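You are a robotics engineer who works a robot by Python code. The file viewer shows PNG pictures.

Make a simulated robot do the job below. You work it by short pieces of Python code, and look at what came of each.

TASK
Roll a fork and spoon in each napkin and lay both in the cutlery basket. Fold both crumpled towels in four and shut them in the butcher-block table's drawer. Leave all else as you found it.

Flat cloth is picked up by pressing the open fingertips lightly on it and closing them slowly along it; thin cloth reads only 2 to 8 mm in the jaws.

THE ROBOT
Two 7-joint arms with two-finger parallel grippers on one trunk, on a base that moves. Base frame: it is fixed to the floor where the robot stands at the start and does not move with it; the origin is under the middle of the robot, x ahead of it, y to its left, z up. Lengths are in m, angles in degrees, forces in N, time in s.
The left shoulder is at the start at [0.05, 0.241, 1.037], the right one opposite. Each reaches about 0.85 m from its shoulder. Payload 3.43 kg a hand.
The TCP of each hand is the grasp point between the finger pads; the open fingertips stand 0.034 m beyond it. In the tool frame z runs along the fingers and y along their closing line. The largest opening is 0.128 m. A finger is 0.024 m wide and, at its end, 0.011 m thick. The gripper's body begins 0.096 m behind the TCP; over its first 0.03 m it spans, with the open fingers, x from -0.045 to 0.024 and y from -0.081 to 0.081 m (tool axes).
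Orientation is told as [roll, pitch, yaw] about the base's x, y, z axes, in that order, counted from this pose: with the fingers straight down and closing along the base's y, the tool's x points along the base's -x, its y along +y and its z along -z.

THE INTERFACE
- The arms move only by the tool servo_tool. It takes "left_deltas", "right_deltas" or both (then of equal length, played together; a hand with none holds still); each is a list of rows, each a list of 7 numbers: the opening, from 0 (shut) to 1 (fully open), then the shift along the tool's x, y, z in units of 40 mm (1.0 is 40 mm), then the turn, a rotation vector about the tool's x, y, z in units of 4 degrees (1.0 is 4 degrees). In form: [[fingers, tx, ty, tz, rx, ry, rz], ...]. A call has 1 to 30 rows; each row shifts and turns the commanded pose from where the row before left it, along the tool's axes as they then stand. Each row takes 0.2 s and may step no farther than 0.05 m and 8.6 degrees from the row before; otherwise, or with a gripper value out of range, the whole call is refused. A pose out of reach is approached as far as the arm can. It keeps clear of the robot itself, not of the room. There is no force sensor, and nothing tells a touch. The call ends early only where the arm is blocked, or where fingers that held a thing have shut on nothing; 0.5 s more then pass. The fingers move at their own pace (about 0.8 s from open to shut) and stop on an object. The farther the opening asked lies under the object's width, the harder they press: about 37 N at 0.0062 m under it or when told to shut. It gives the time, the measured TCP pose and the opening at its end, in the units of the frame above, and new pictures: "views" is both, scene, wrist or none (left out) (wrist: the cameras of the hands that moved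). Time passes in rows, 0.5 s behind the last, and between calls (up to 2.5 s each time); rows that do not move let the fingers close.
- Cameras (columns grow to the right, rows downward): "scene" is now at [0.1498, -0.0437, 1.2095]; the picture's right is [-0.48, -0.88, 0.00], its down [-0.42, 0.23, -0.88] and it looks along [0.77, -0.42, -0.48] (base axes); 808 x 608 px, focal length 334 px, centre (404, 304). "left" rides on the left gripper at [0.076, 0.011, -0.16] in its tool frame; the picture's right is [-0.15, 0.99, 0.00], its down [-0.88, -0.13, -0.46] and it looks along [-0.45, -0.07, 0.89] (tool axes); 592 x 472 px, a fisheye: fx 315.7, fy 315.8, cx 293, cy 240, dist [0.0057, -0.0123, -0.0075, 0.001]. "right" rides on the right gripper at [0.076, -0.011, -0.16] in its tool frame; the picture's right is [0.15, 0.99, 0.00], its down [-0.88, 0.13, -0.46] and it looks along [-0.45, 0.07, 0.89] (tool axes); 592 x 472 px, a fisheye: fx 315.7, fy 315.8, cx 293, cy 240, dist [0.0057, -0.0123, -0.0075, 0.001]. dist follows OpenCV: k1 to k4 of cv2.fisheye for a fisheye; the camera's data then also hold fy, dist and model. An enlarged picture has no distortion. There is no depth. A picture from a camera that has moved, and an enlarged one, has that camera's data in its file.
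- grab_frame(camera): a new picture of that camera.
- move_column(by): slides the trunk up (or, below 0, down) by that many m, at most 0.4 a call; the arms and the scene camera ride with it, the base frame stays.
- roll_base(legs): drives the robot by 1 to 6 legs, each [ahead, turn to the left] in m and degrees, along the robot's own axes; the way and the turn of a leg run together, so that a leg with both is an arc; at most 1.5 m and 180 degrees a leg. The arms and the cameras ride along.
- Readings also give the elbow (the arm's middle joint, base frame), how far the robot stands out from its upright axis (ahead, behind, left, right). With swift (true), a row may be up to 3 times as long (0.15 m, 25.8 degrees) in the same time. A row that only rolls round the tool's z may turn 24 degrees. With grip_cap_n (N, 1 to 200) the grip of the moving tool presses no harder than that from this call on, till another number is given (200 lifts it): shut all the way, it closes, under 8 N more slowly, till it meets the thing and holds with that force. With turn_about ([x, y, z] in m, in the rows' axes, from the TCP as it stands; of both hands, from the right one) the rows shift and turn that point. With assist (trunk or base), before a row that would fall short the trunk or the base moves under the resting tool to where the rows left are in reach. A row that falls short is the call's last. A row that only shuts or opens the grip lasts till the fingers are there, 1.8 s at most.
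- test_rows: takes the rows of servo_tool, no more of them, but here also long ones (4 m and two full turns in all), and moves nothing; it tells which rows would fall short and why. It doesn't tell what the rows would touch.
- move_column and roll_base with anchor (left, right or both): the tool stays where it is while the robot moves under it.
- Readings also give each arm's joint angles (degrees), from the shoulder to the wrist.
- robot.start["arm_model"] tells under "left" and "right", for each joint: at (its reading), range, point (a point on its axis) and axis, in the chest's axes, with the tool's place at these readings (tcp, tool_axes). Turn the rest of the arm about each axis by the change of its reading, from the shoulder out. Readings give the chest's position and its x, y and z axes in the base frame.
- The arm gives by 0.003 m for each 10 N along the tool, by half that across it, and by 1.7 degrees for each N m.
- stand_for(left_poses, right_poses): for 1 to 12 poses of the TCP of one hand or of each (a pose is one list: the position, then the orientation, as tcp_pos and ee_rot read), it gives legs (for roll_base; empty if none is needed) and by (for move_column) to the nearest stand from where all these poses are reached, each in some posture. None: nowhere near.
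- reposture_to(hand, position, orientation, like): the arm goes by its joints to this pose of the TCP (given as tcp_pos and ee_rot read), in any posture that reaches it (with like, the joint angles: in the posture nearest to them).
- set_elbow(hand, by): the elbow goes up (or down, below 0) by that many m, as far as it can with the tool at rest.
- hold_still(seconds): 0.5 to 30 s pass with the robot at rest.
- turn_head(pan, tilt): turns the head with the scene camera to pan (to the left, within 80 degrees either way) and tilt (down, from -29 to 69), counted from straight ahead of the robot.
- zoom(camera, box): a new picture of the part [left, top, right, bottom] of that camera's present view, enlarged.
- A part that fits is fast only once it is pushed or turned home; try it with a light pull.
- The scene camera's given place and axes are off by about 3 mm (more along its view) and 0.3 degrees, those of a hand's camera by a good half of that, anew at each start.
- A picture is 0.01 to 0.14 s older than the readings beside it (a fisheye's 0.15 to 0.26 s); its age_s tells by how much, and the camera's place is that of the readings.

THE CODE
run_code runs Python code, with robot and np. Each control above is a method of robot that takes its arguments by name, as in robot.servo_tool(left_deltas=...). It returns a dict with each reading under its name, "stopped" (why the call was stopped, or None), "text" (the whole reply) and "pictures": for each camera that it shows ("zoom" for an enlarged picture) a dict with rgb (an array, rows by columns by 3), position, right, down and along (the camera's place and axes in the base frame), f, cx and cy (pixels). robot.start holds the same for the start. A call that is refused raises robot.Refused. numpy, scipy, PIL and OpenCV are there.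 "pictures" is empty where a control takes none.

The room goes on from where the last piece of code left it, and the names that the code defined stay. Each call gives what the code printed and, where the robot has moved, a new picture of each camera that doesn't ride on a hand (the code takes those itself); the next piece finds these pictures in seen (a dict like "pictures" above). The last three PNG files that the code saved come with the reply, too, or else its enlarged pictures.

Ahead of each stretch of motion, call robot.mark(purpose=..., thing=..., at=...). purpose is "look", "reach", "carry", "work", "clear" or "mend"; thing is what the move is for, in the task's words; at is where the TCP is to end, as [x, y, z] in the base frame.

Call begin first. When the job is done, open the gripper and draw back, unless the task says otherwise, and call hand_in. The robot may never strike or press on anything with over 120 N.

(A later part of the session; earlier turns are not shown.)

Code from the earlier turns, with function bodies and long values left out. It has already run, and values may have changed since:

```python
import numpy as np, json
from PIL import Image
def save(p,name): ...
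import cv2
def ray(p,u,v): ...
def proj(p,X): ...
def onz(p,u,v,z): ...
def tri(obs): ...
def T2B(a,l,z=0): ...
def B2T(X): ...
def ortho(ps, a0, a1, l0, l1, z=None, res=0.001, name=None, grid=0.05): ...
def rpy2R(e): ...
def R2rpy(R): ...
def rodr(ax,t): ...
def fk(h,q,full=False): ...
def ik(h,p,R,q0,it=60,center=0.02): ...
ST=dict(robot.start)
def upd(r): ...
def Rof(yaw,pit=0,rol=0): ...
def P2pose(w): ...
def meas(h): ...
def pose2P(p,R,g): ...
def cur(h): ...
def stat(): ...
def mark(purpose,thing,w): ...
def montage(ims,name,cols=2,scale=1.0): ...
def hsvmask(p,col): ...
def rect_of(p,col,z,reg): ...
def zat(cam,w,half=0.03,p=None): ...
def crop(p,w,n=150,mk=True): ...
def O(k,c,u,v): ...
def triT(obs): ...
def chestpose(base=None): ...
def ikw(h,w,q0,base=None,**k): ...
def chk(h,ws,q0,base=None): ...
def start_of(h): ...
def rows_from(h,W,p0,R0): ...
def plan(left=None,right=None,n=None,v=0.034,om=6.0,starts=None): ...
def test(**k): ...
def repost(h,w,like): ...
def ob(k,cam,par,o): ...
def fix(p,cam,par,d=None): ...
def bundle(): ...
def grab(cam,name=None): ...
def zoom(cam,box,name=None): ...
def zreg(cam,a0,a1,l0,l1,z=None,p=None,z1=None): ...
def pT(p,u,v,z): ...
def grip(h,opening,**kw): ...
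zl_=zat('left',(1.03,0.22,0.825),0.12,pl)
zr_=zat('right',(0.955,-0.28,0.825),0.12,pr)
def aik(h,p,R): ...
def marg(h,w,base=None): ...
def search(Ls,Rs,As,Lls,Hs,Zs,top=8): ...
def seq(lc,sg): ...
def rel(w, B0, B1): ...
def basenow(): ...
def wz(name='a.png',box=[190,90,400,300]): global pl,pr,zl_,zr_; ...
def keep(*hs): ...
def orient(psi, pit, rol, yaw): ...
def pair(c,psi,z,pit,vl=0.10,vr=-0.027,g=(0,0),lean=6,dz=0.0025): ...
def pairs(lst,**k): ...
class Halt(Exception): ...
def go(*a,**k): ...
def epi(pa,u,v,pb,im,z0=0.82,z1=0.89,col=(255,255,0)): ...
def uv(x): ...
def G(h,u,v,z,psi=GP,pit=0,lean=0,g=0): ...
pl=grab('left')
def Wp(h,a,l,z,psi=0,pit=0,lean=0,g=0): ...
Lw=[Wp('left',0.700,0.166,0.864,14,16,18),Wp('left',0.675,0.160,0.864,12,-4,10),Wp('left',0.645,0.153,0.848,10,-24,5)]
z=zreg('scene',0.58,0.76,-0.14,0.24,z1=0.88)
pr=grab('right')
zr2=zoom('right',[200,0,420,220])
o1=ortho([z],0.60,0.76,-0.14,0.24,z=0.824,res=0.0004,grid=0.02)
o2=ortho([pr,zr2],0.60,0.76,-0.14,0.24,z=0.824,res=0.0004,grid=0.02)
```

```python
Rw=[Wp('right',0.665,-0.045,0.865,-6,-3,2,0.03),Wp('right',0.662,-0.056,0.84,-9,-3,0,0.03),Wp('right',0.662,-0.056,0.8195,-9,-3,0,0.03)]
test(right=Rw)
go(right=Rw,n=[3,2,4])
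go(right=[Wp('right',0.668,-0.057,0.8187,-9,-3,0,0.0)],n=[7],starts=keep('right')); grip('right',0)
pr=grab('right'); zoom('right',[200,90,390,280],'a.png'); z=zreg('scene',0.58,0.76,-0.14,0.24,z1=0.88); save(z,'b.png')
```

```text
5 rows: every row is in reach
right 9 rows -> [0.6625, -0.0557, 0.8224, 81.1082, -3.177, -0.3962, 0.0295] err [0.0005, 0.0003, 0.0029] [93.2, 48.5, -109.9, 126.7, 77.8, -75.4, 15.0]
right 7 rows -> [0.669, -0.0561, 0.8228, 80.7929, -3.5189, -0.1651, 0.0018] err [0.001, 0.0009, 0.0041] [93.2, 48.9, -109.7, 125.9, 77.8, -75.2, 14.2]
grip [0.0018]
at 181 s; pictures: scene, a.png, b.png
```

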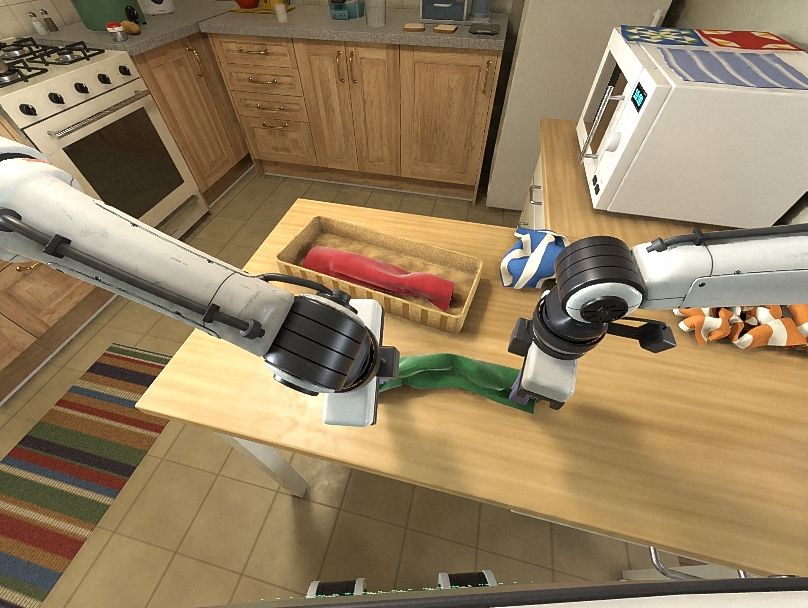

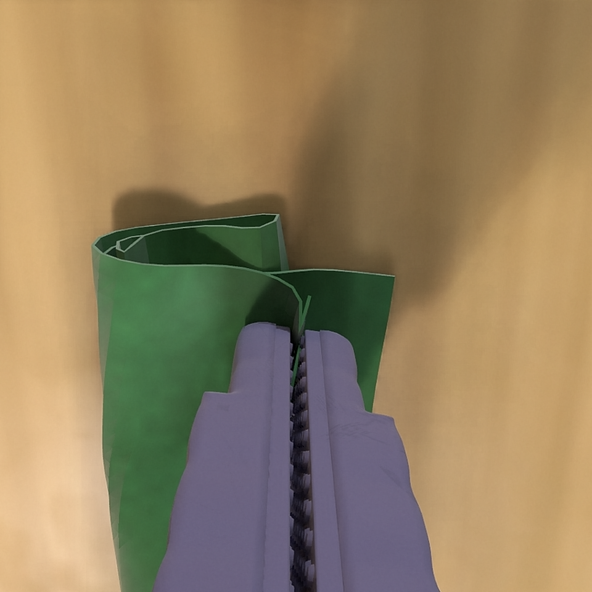

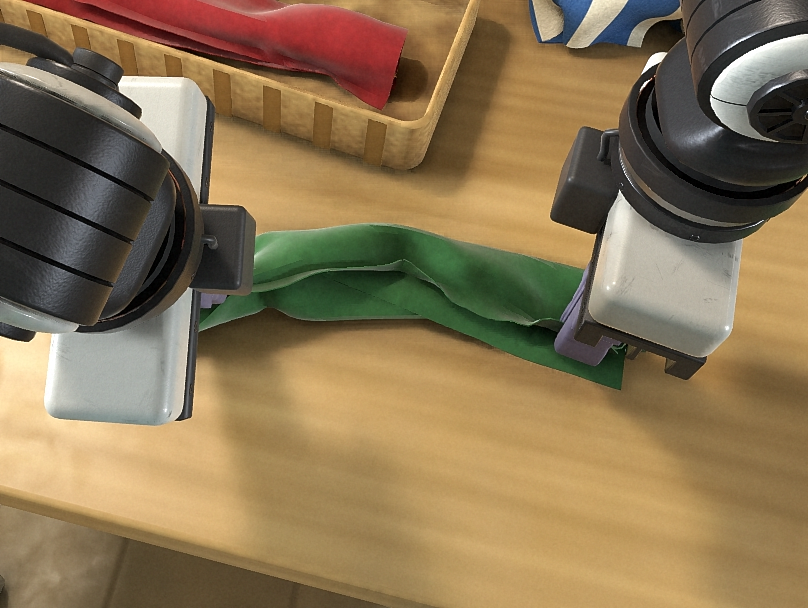

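```python
Rw=[Wp('right',0.660,-0.066,0.836,-5,-10,3),Wp('right',0.636,-0.084,0.838,0,-18,8)]
Lw=[Wp('left',0.643,0.153,0.848,8,-24,6),Wp('left',0.636,0.153,0.848,4,-22,8)]
test(left=Lw,right=Rw,n=[3,4])
k=keep('right'); k['left']=start_of('left')
go(left=Lw,right=Rw,n=[3,4],starts=k)
wz('a.png',box=[170,70,400,300]); z=zreg('scene',0.58,0.76,-0.14,0.24,z1=0.88); save(z,'b.png')
```

```text
7 rows: right hand would fall short: row 6, 7 (row 6: joint 4 at its end (1 is at the shoulder); short by 0.009 m and 3.0 degrees; the last pose is in reach with the trunk moved by 0.05 m; with assist the robot looks for a place from which the rows are in reach)
left 7 rows -> [0.638, 0.1535, 0.8481, -85.5376, -22.9394, -5.7223, 0.0029] err [0.002, 0.0005, 0.0001] [105.2, 21.5, -120.0, 127.0, 60.3, -57.5, 13.1]
right 7 rows -> [0.6475, -0.076, 0.8375, 87.9907, -15.1193, 5.1558, 0.0018] err [0.0115, 0.008, -0.0005] [93.4, 58.5, -113.2, 143.9, 58.0, -75.6, 18.4]
at 183 s; pictures: scene, a.png, b.png
```

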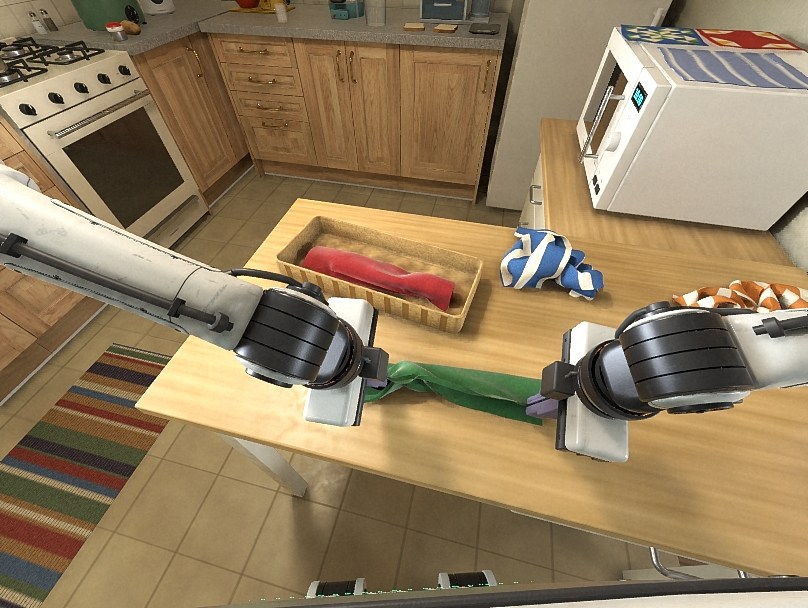

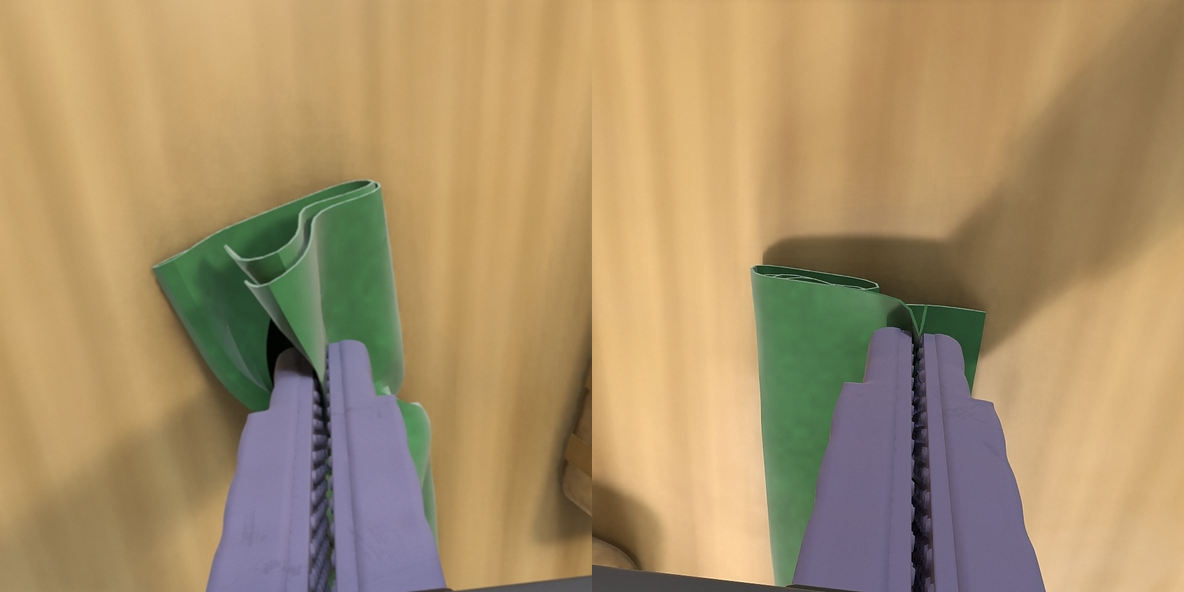

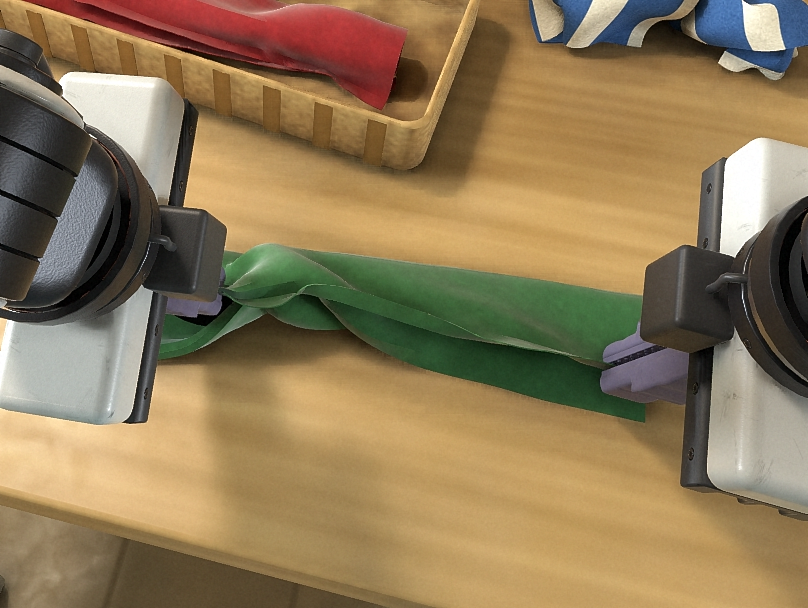

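```python
def tgo(**k):
    kk={a:b for a,b in k.items() if a in('left','right','n','v','om','starts')}
    P=plan(**kk); N=len(next(iter(P.values()))[0])
    idx=np.unique(np.linspace(0,N-1,min(N,30)).round().astype(int))
    t=robot.test_rows(**{h+'_deltas':(r if N<=30 else rows_from(h,X[idx],*meas(h))) for h,(r,X) in P.items()})['text']
    if 'every row is in reach' not in t: raise Halt(t)
    return go(**k)
grip('right',0.014)
Rw=[Wp('right',0.642,-0.074,0.862,0,-8,4,0.016),Wp('right',0.645,-0.03,0.885,5,-2,8,0.022),Wp('right',0.64,0.05,0.885,15,0,15,0.026)]
Lw=[Wp('left',0.66,0.156,0.868,4,-12,10),Wp('left',0.70,0.162,0.865,4,4,16),Wp('left',0.736,0.166,0.840,4,15,20)]
tgo(left=Lw,right=Rw,n=[3,4,5])
wz('a.png',box=[150,70,420,340]); S8=grab('scene'); z=zreg('scene',0.58,0.76,0.0,0.24,z1=0.88,p=S8); save(z,'b.png')
```

```text
grip [0.0139]
left 12 rows -> [0.735, 0.1658, 0.8399, -86.0851, 13.708, -20.9586, 0.0029] err [-0.001, -0.0002, -0.0001] [88.4, 10.5, -105.3, 57.6, 122.6, -78.1, -59.2]
right 12 rows -> [0.6402, 0.05, 0.8851, 105.6391, 4.1202, 14.5399, 0.025] err [0.0002, 0.0, 0.0001] [96.7, 42.8, -102.1, 122.6, 92.9, -66.2, -10.4]
at 187 s; pictures: scene, a.png, b.png
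```

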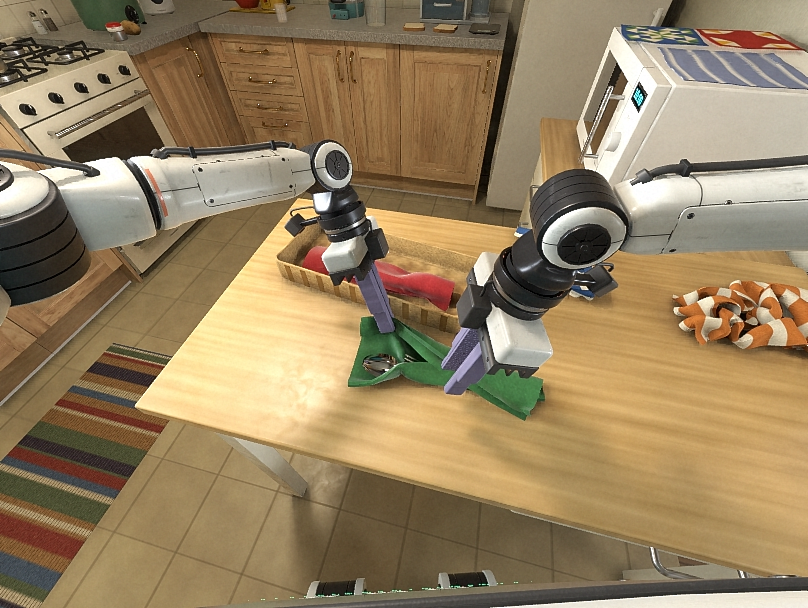

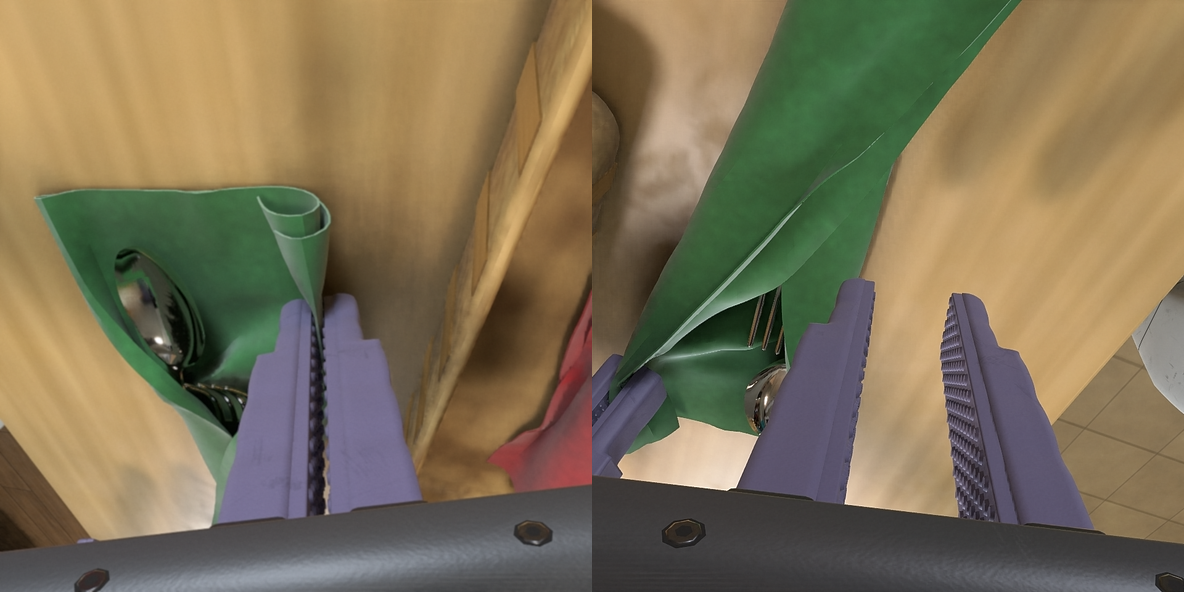

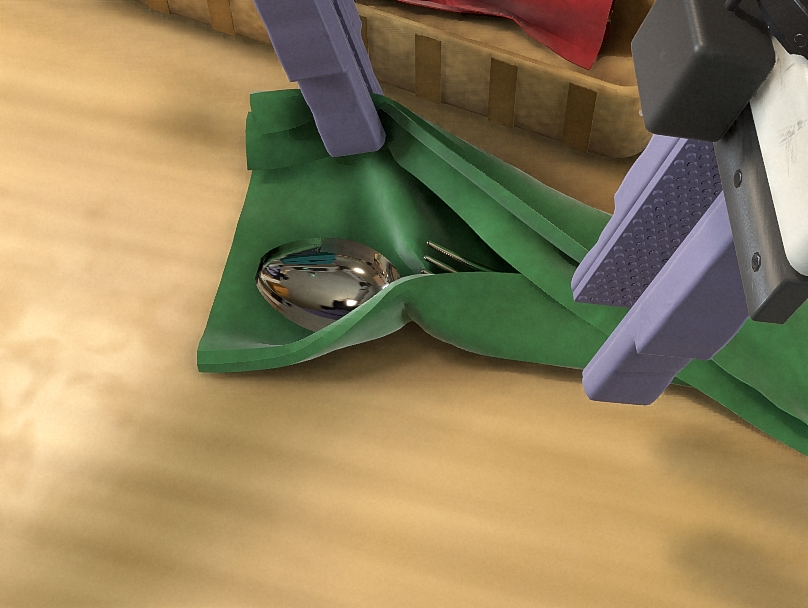

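```python
im2=zl_['rgb'].copy()
P_=[(199,352),(290,347),(340,322),(380,294),(415,277),(257,275),(330,238)]
for (u,v) in P_: epi(z,u,v,zl_,im2,0.82,0.87)
Image.fromarray(cv2.resize(im2[150:500,0:350],None,fx=3,fy=3)).save('a.png')
for (u,v) in P_: print((u,v),[pT(z,u,v,zz)[:2].tolist() for zz in(0.825,0.835,0.845,0.855)])
```

```text
(199, 352) [[0.6303, 0.2054], [0.6257, 0.2024], [0.6212, 0.1994], [0.6166, 0.1965]]
(290, 347) [[0.6405, 0.1712], [0.6358, 0.169], [0.631, 0.1667], [0.6262, 0.1645]]
(340, 322) [[0.6556, 0.155], [0.6505, 0.1531], [0.6454, 0.1512], [0.6404, 0.1493]]
(380, 294) [[0.6714, 0.1427], [0.666, 0.141], [0.6606, 0.1393], [0.6552, 0.1377]]
(415, 277) [[0.6823, 0.1307], [0.6767, 0.1293], [0.671, 0.1279], [0.6654, 0.1265]]
(257, 275) [[0.6684, 0.1938], [0.663, 0.1911], [0.6577, 0.1884], [0.6523, 0.1856]]
(330, 238) [[0.6922, 0.1696], [0.6863, 0.1673], [0.6805, 0.1651], [0.6747, 0.1629]]
at 187 s; pictures: a.png
```

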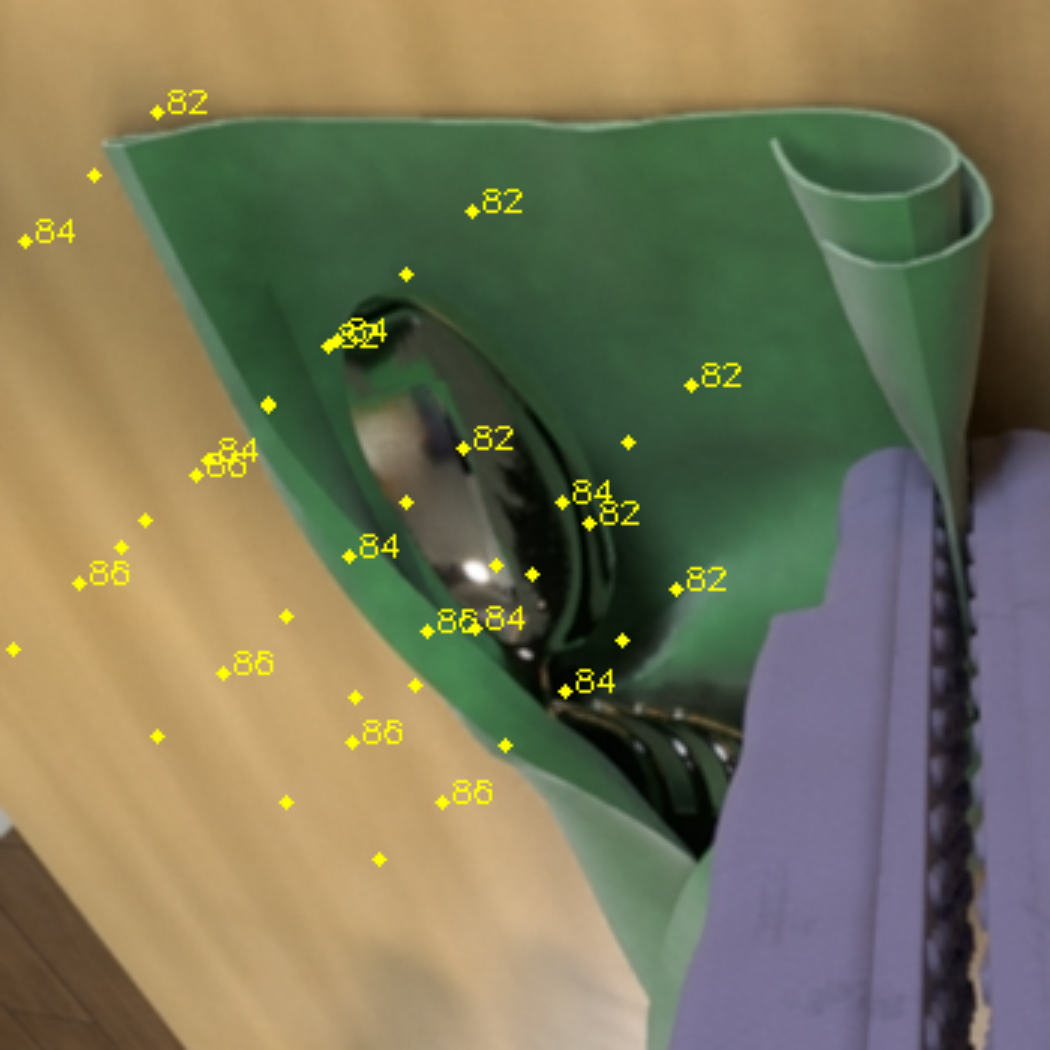

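```python
Rw=[Wp('right',0.652,0.125,0.868,32,8,16,0.022),Wp('right',0.654,0.143,0.841,38,15,15,0.02)]
tgo(right=Rw,n=[4,3]); grip('right',0)
pr=grab('right'); z1=zoom('right',[220,110,370,260])
if ST['right_grip_width']>0.0008 and ST['right_grip_width']<0.004:
    tgo(right=[Wp('right',0.655,0.146,0.862,25,10,18),Wp('right',0.660,0.150,0.880,12,8,20)],left=[Wp('left',0.736,0.170,0.838,4,15,22),Wp('left',0.738,0.174,0.836,4,15,23)],n=[3,4])
wz('a.png',box=[150,70,420,340]); S8=grab('scene'); z=zreg('scene',0.58,0.76,0.0,0.24,z1=0.88,p=S8); montage([z,z1],'b.png')
```

```text
right 7 rows -> [0.6545, 0.1437, 0.8426, 126.3955, 20.2441, 3.9345, 0.0191] err [0.0005, 0.0007, 0.0016] [87.3, 14.5, -100.2, 80.9, 110.2, -78.1, -47.0]
grip [0.0016]
left 7 rows -> [0.7388, 0.1721, 0.8377, -86.0011, 12.8547, -23.1284, 0.0029] err [0.0008, -0.0019, 0.0017] [87.6, 12.1, -105.3, 57.4, 123.8, -76.6, -61.6]
right 7 rows -> [0.6605, 0.15, 0.8793, 102.3124, 12.6024, 16.81, 0.0016] err [0.0005, 0.0, -0.0007] [91.3, 25.7, -98.7, 98.5, 103.6, -65.3, -15.4]
at 191 s; pictures: scene, a.png, b.png
```

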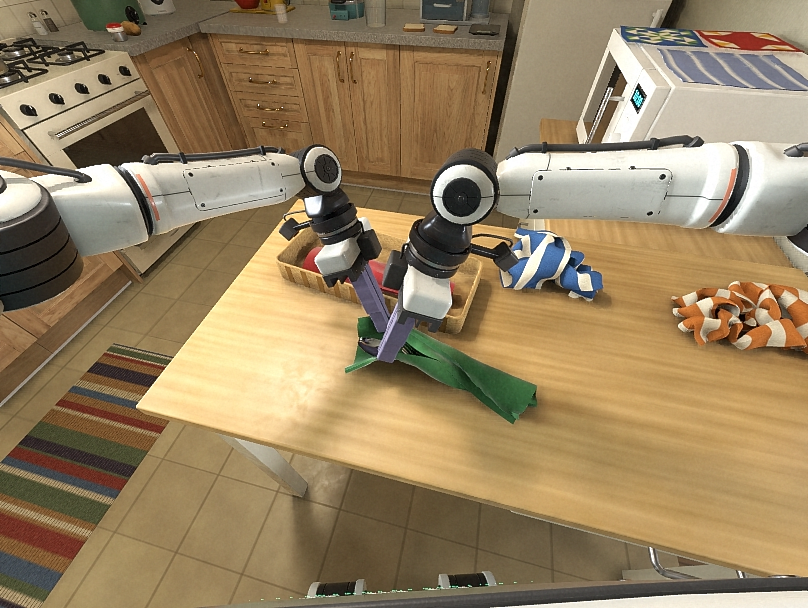

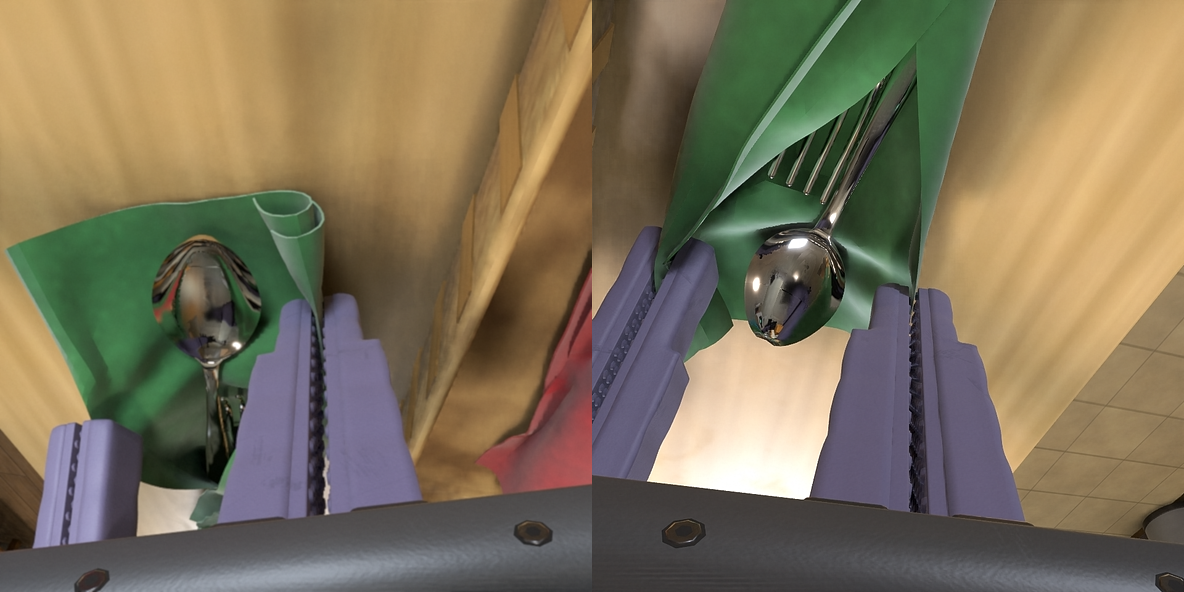

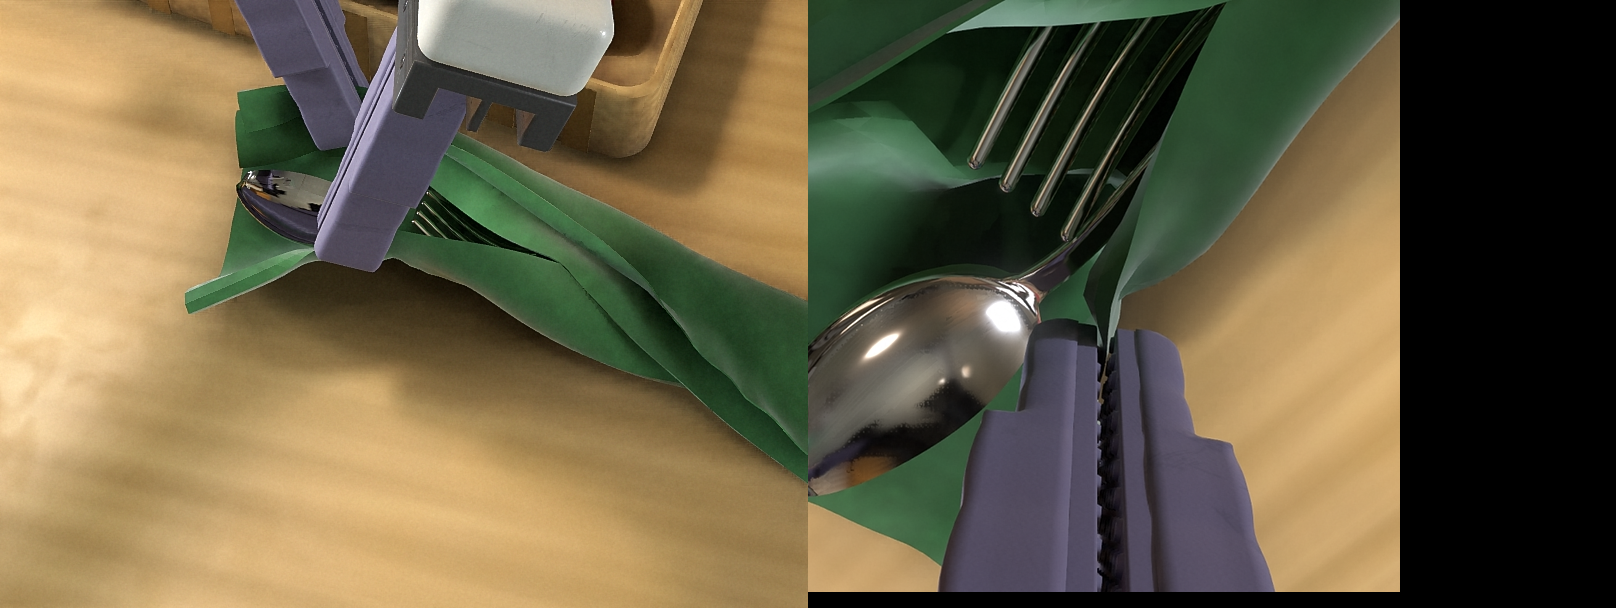

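```python
Rw=[Wp('right',0.675,0.151,0.878,6,14,21),Wp('right',0.693,0.150,0.866,2,22,22),Wp('right',0.706,0.149,0.850,-2,26,23)]
Lw=[Wp('left',0.738,0.174,0.839,2,15,23),Wp('left',0.739,0.176,0.840,0,15,24),Wp('left',0.740,0.177,0.841,-2,15,25)]
tgo(left=Lw,right=Rw,n=[3,3,3])
wz('a.png',box=[150,70,420,340]); S8=grab('scene'); z=zreg('scene',0.58,0.76,-0.12,0.24,z1=0.88,p=S8); save(z,'b.png')
```

```text
left 9 rows -> [0.7402, 0.1769, 0.8409, -91.8614, 15.8606, -24.9672, 0.0029] err [0.0002, -0.0001, -0.0001] [86.1, 10.6, -103.1, 51.2, 125.2, -81.6, -69.9]
right 9 rows -> [0.705, 0.1489, 0.8498, 88.0765, 25.2807, 24.0162, 0.0016] err [-0.001, -0.0001, -0.0002] [82.3, 26.6, -95.6, 79.1, 118.3, -67.2, -22.9]
at 193 s; pictures: scene, a.png, b.png
```

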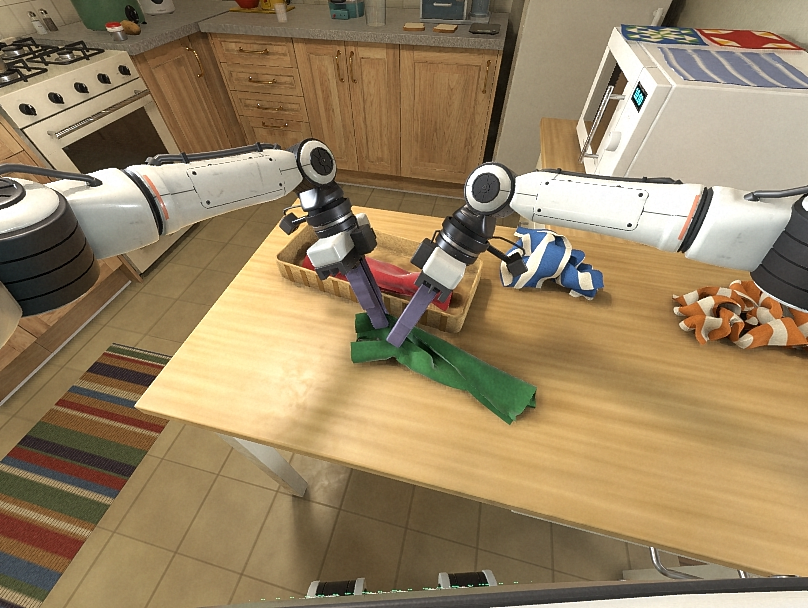

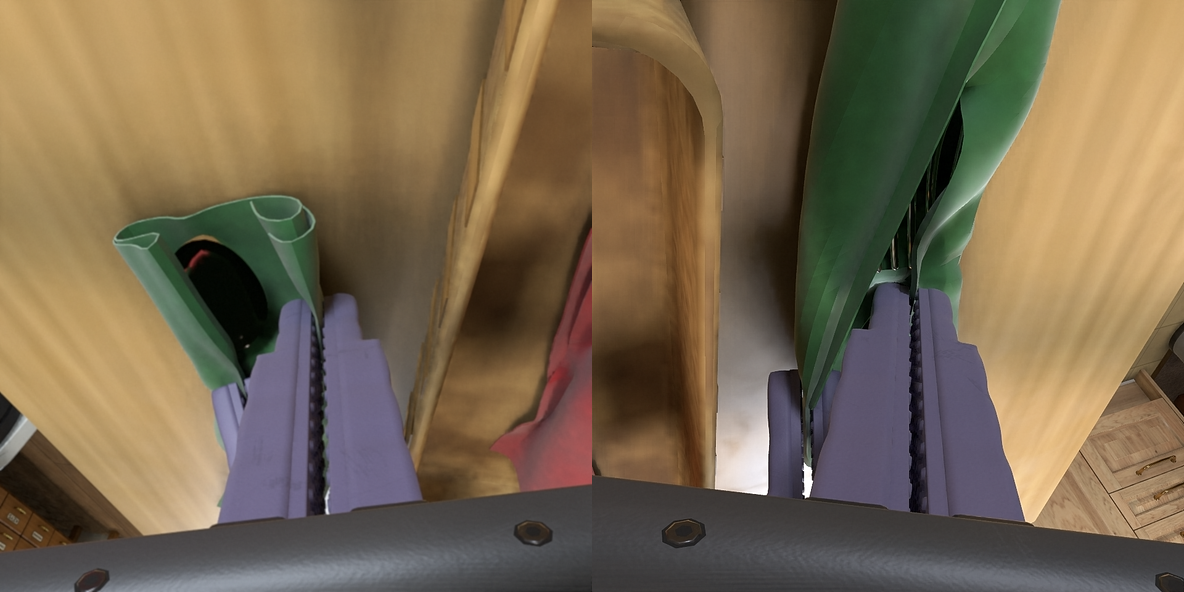

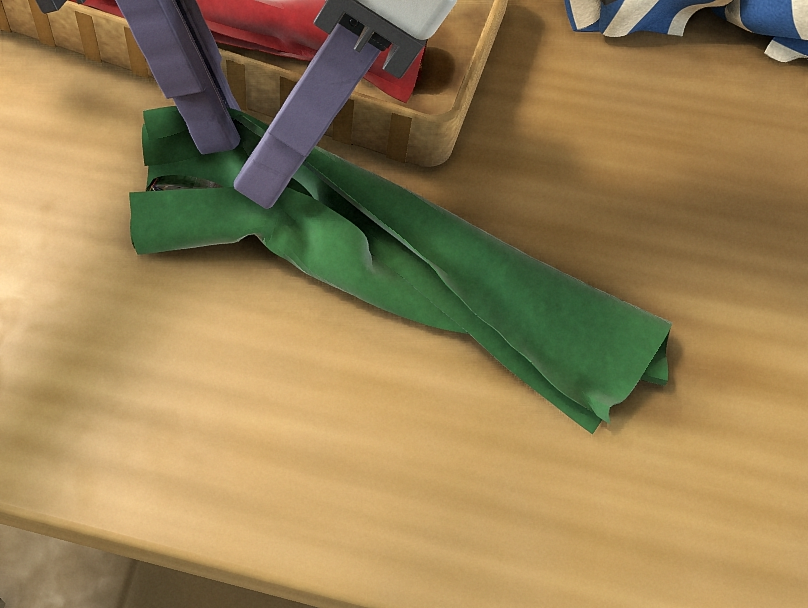

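```python
c1=pT(z,594,433,0.822);c2=pT(z,520,380,0.822);print(c1,c2,pT(z,669,382,0.825))
grip('right',0.012)
Rw=[Wp('right',0.712,0.135,0.874,-2,22,23,0.012),Wp('right',0.68,0.04,0.89,-10,8,10,0.025),Wp('right',0.634,-0.025,0.86,-20,0,0,0.036)]
tgo(right=Rw,n=[3,4,4])
pr=grab('right'); zr2=zoom('right',[170,60,420,310],'a.png')
ortho([pr,zr2],0.58,0.72,-0.11,0.06,z=0.822,res=0.0003,grid=0.02,name='b.png')
```

```text
[ 0.6209 -0.0449  0.822 ] [ 0.6401 -0.007   0.822 ] [ 0.6552 -0.0808  0.825 ]
grip [0.0117]
right 11 rows -> [0.6347, -0.0256, 0.86, 70.1993, -0.1957, 0.2484, 0.0356] err [0.0007, -0.0006, 0.0] [102.2, 42.3, -111.6, 127.9, 88.8, -73.8, 30.2]
at 197 s; pictures: scene, a.png, b.png
```

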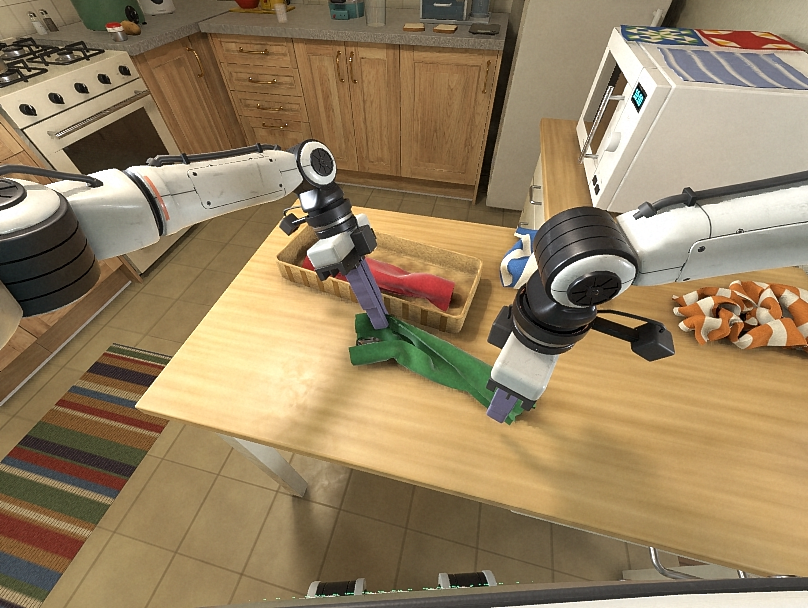

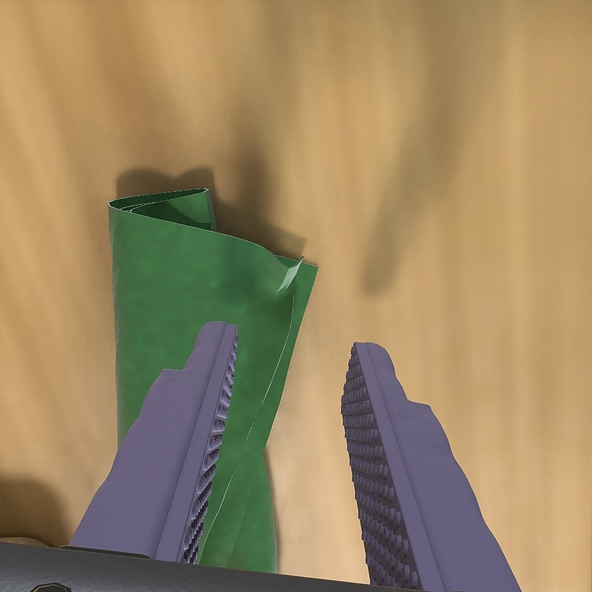

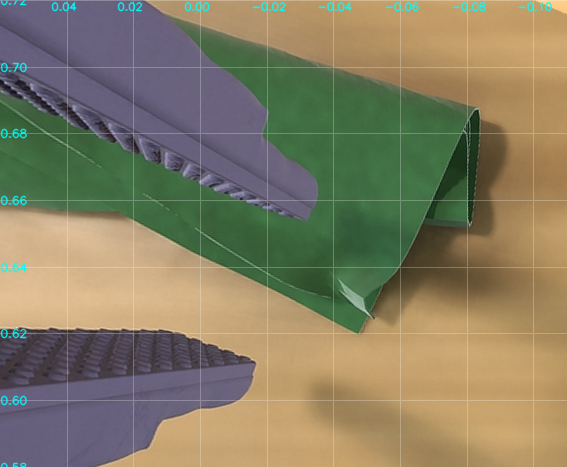

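```python
tgo(right=[Wp('right',0.631,-0.034,0.838,-26,-3,0,0.034),Wp('right',0.631,-0.034,0.8195,-26,-3,0,0.034)],n=[2,3])
go(right=[Wp('right',0.640,-0.0385,0.8186,-26,-3,0,0.0)],n=[8],starts=keep('right')); grip('right',0)
pr=grab('right'); zoom('right',[200,90,390,280],'a.png')
```

```text
right 5 rows -> [0.6312, -0.0331, 0.8218, 64.1306, -2.9227, -1.3073, 0.0356] err [0.0002, 0.0009, 0.0023] [97.7, 40.5, -115.4, 129.1, 78.9, -72.5, 41.8]
right 8 rows -> [0.6396, -0.0371, 0.8216, 64.0397, -2.833, -1.492, 0.0022] err [-0.0004, 0.0014, 0.003] [97.8, 41.5, -115.4, 127.9, 79.5, -72.5, 39.5]
grip [0.0022]
at 201 s; pictures: scene, a.png
```

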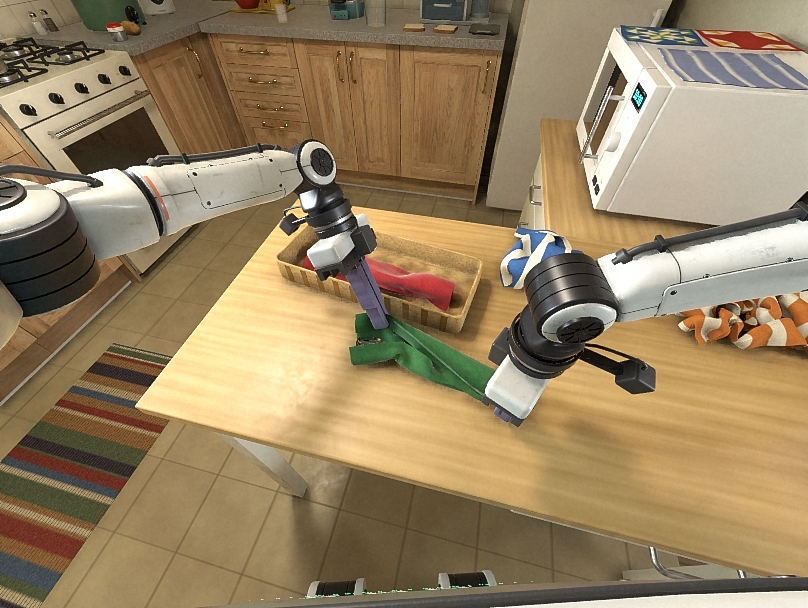

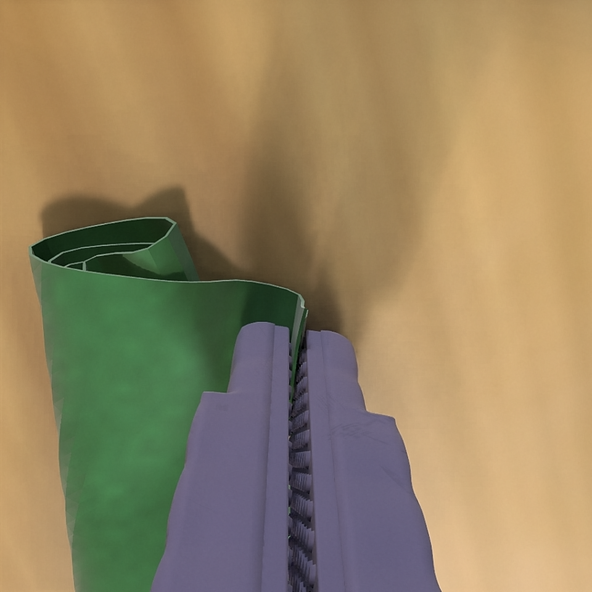

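```python
Lw=[Wp('left',0.712,0.190,0.866,-10,4,16),Wp('left',0.665,0.215,0.862,-8,-6,8),Wp('left',0.622,0.243,0.850,-4,-10,4),Wp('left',0.650,0.246,0.878,-2,0,4),Wp('left',0.690,0.248,0.868,0,14,4),Wp('left',0.716,0.250,0.836,0,22,4)]
Rw=[Wp('right',0.640,-0.040,0.843,-18,-4,2),Wp('right',0.622,-0.023,0.848,-10,-6,3),Wp('right',0.602,0.000,0.845,-4,-8,4),Wp('right',0.645,0.003,0.885,-2,0,4),Wp('right',0.695,0.004,0.875,0,14,4),Wp('right',0.724,0.005,0.836,0,22,4)]
k=keep('right'); k['left']=start_of('left')
tgo(left=Lw,right=Rw,n=[4,4,4,4,4,4],starts=k)
wz('a.png',box=[150,70,420,340]); S8=grab('scene'); z=zreg('scene',0.54,0.76,-0.04,0.34,z1=0.86,p=S8); save(z,'b.png')
```

```text
left 24 rows -> [0.7164, 0.2501, 0.8356, -90.2661, 21.8703, -3.8804, 0.0029] err [0.0004, 0.0001, -0.0004] [90.7, 4.8, -113.8, 46.8, 119.3, -92.3, -68.0]
right 24 rows -> [0.7237, 0.0055, 0.8357, 89.8127, 21.7448, 3.8434, 0.0022] err [-0.0003, 0.0005, -0.0003] [90.1, 33.6, -105.4, 82.9, 113.6, -81.1, -28.4]
at 206 s; pictures: scene, a.png, b.png
```

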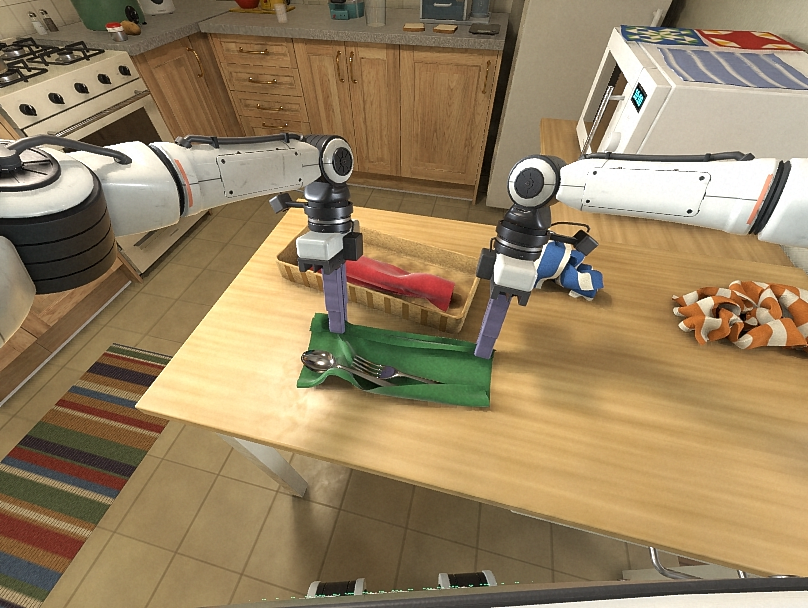

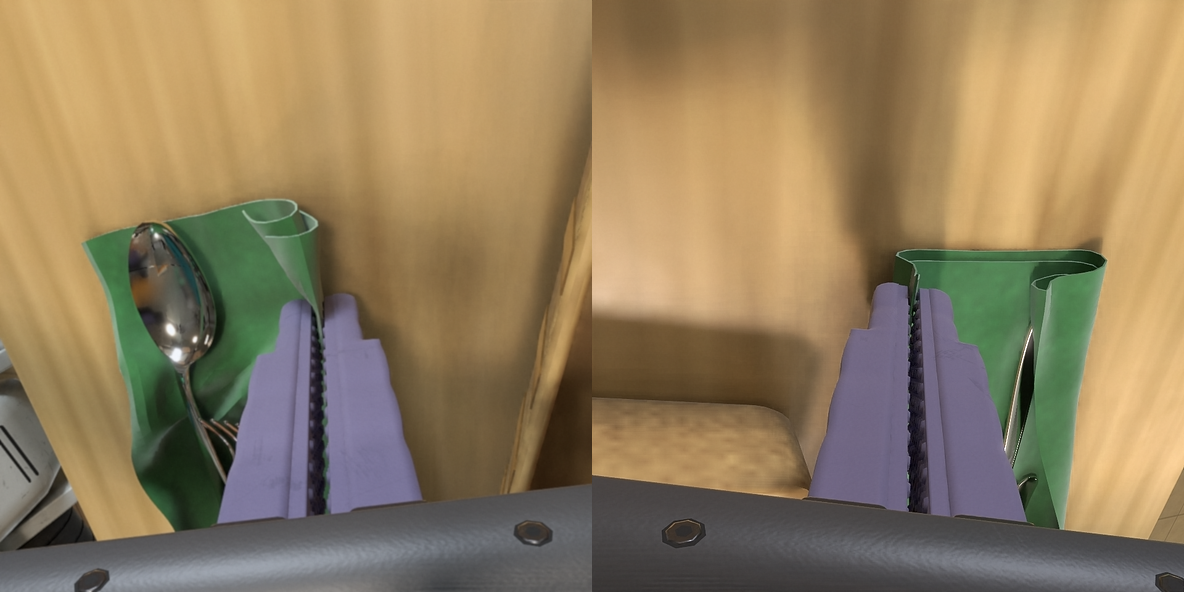

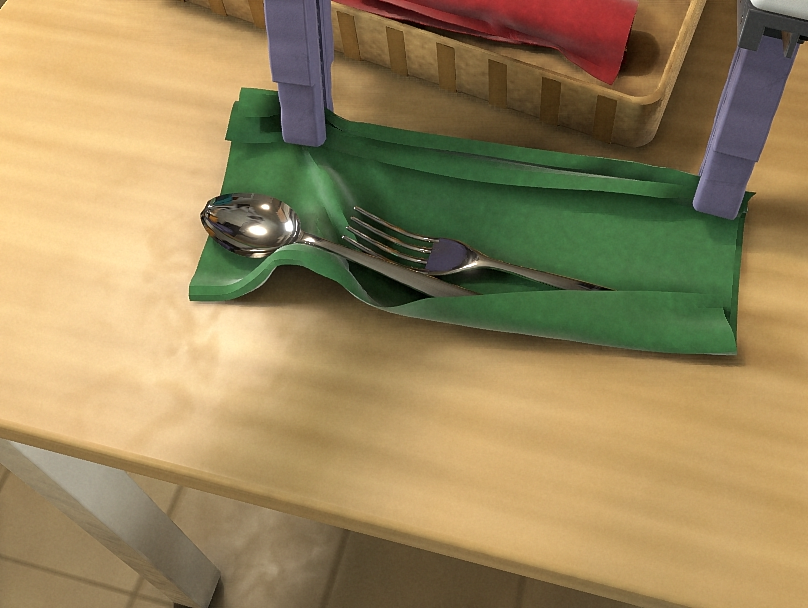

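```python
grip(['left','right'],0.014)
Lw=[Wp('left',0.735,0.250,0.830,0,16,3,0.014),Wp('left',0.750,0.250,0.832,0,8,2,0.014),Wp('left',0.725,0.245,0.872,0,2,0,0.018),Wp('left',0.645,0.228,0.875,-10,0,0,0.022)]
Rw=[Wp('right',0.740,0.005,0.830,0,16,3,0.014),Wp('right',0.756,0.005,0.831,0,8,2,0.014),Wp('right',0.73,0.005,0.87,0,2,0,0.02),Wp('right',0.64,0.0,0.885,0,0,0,0.03)]
tgo(left=Lw,right=Rw,n=[3,2,3,4])
wz('a.png',box=[150,70,420,340]); S8=grab('scene'); z=zreg('scene',0.54,0.76,-0.04,0.34,z1=0.86,p=S8); save(z,'b.png')
o1=ortho([z],0.57,0.77,-0.04,0.34,z=0.824,res=0.0004,grid=0.02)
o2=ortho([pl,zl_],0.57,0.77,0.15,0.34,z=0.824,res=0.0004,grid=0.02); o3=ortho([pr,zr_],0.57,0.77,-0.04,0.15,z=0.824,res=0.0004,grid=0.02)
montage([o1,np.hstack([o2,o3])],'c.png',cols=1)
```

```text
grip [0.0139, 0.0142]
left 12 rows -> [0.6453, 0.2282, 0.8747, -99.8997, 0.0641, 0.2142, 0.0218] err [0.0003, 0.0002, -0.0003] [109.8, 24.1, -117.9, 105.5, 103.3, -67.3, -41.9]
right 12 rows -> [0.6399, -0.0003, 0.8845, 89.9997, -0.2, 0.1, 0.031] err [-0.0001, -0.0003, -0.0005] [105.9, 37.4, -109.9, 124.2, 94.7, -74.6, 10.4]
at 210 s; pictures: scene, a.png, b.png, c.png
```

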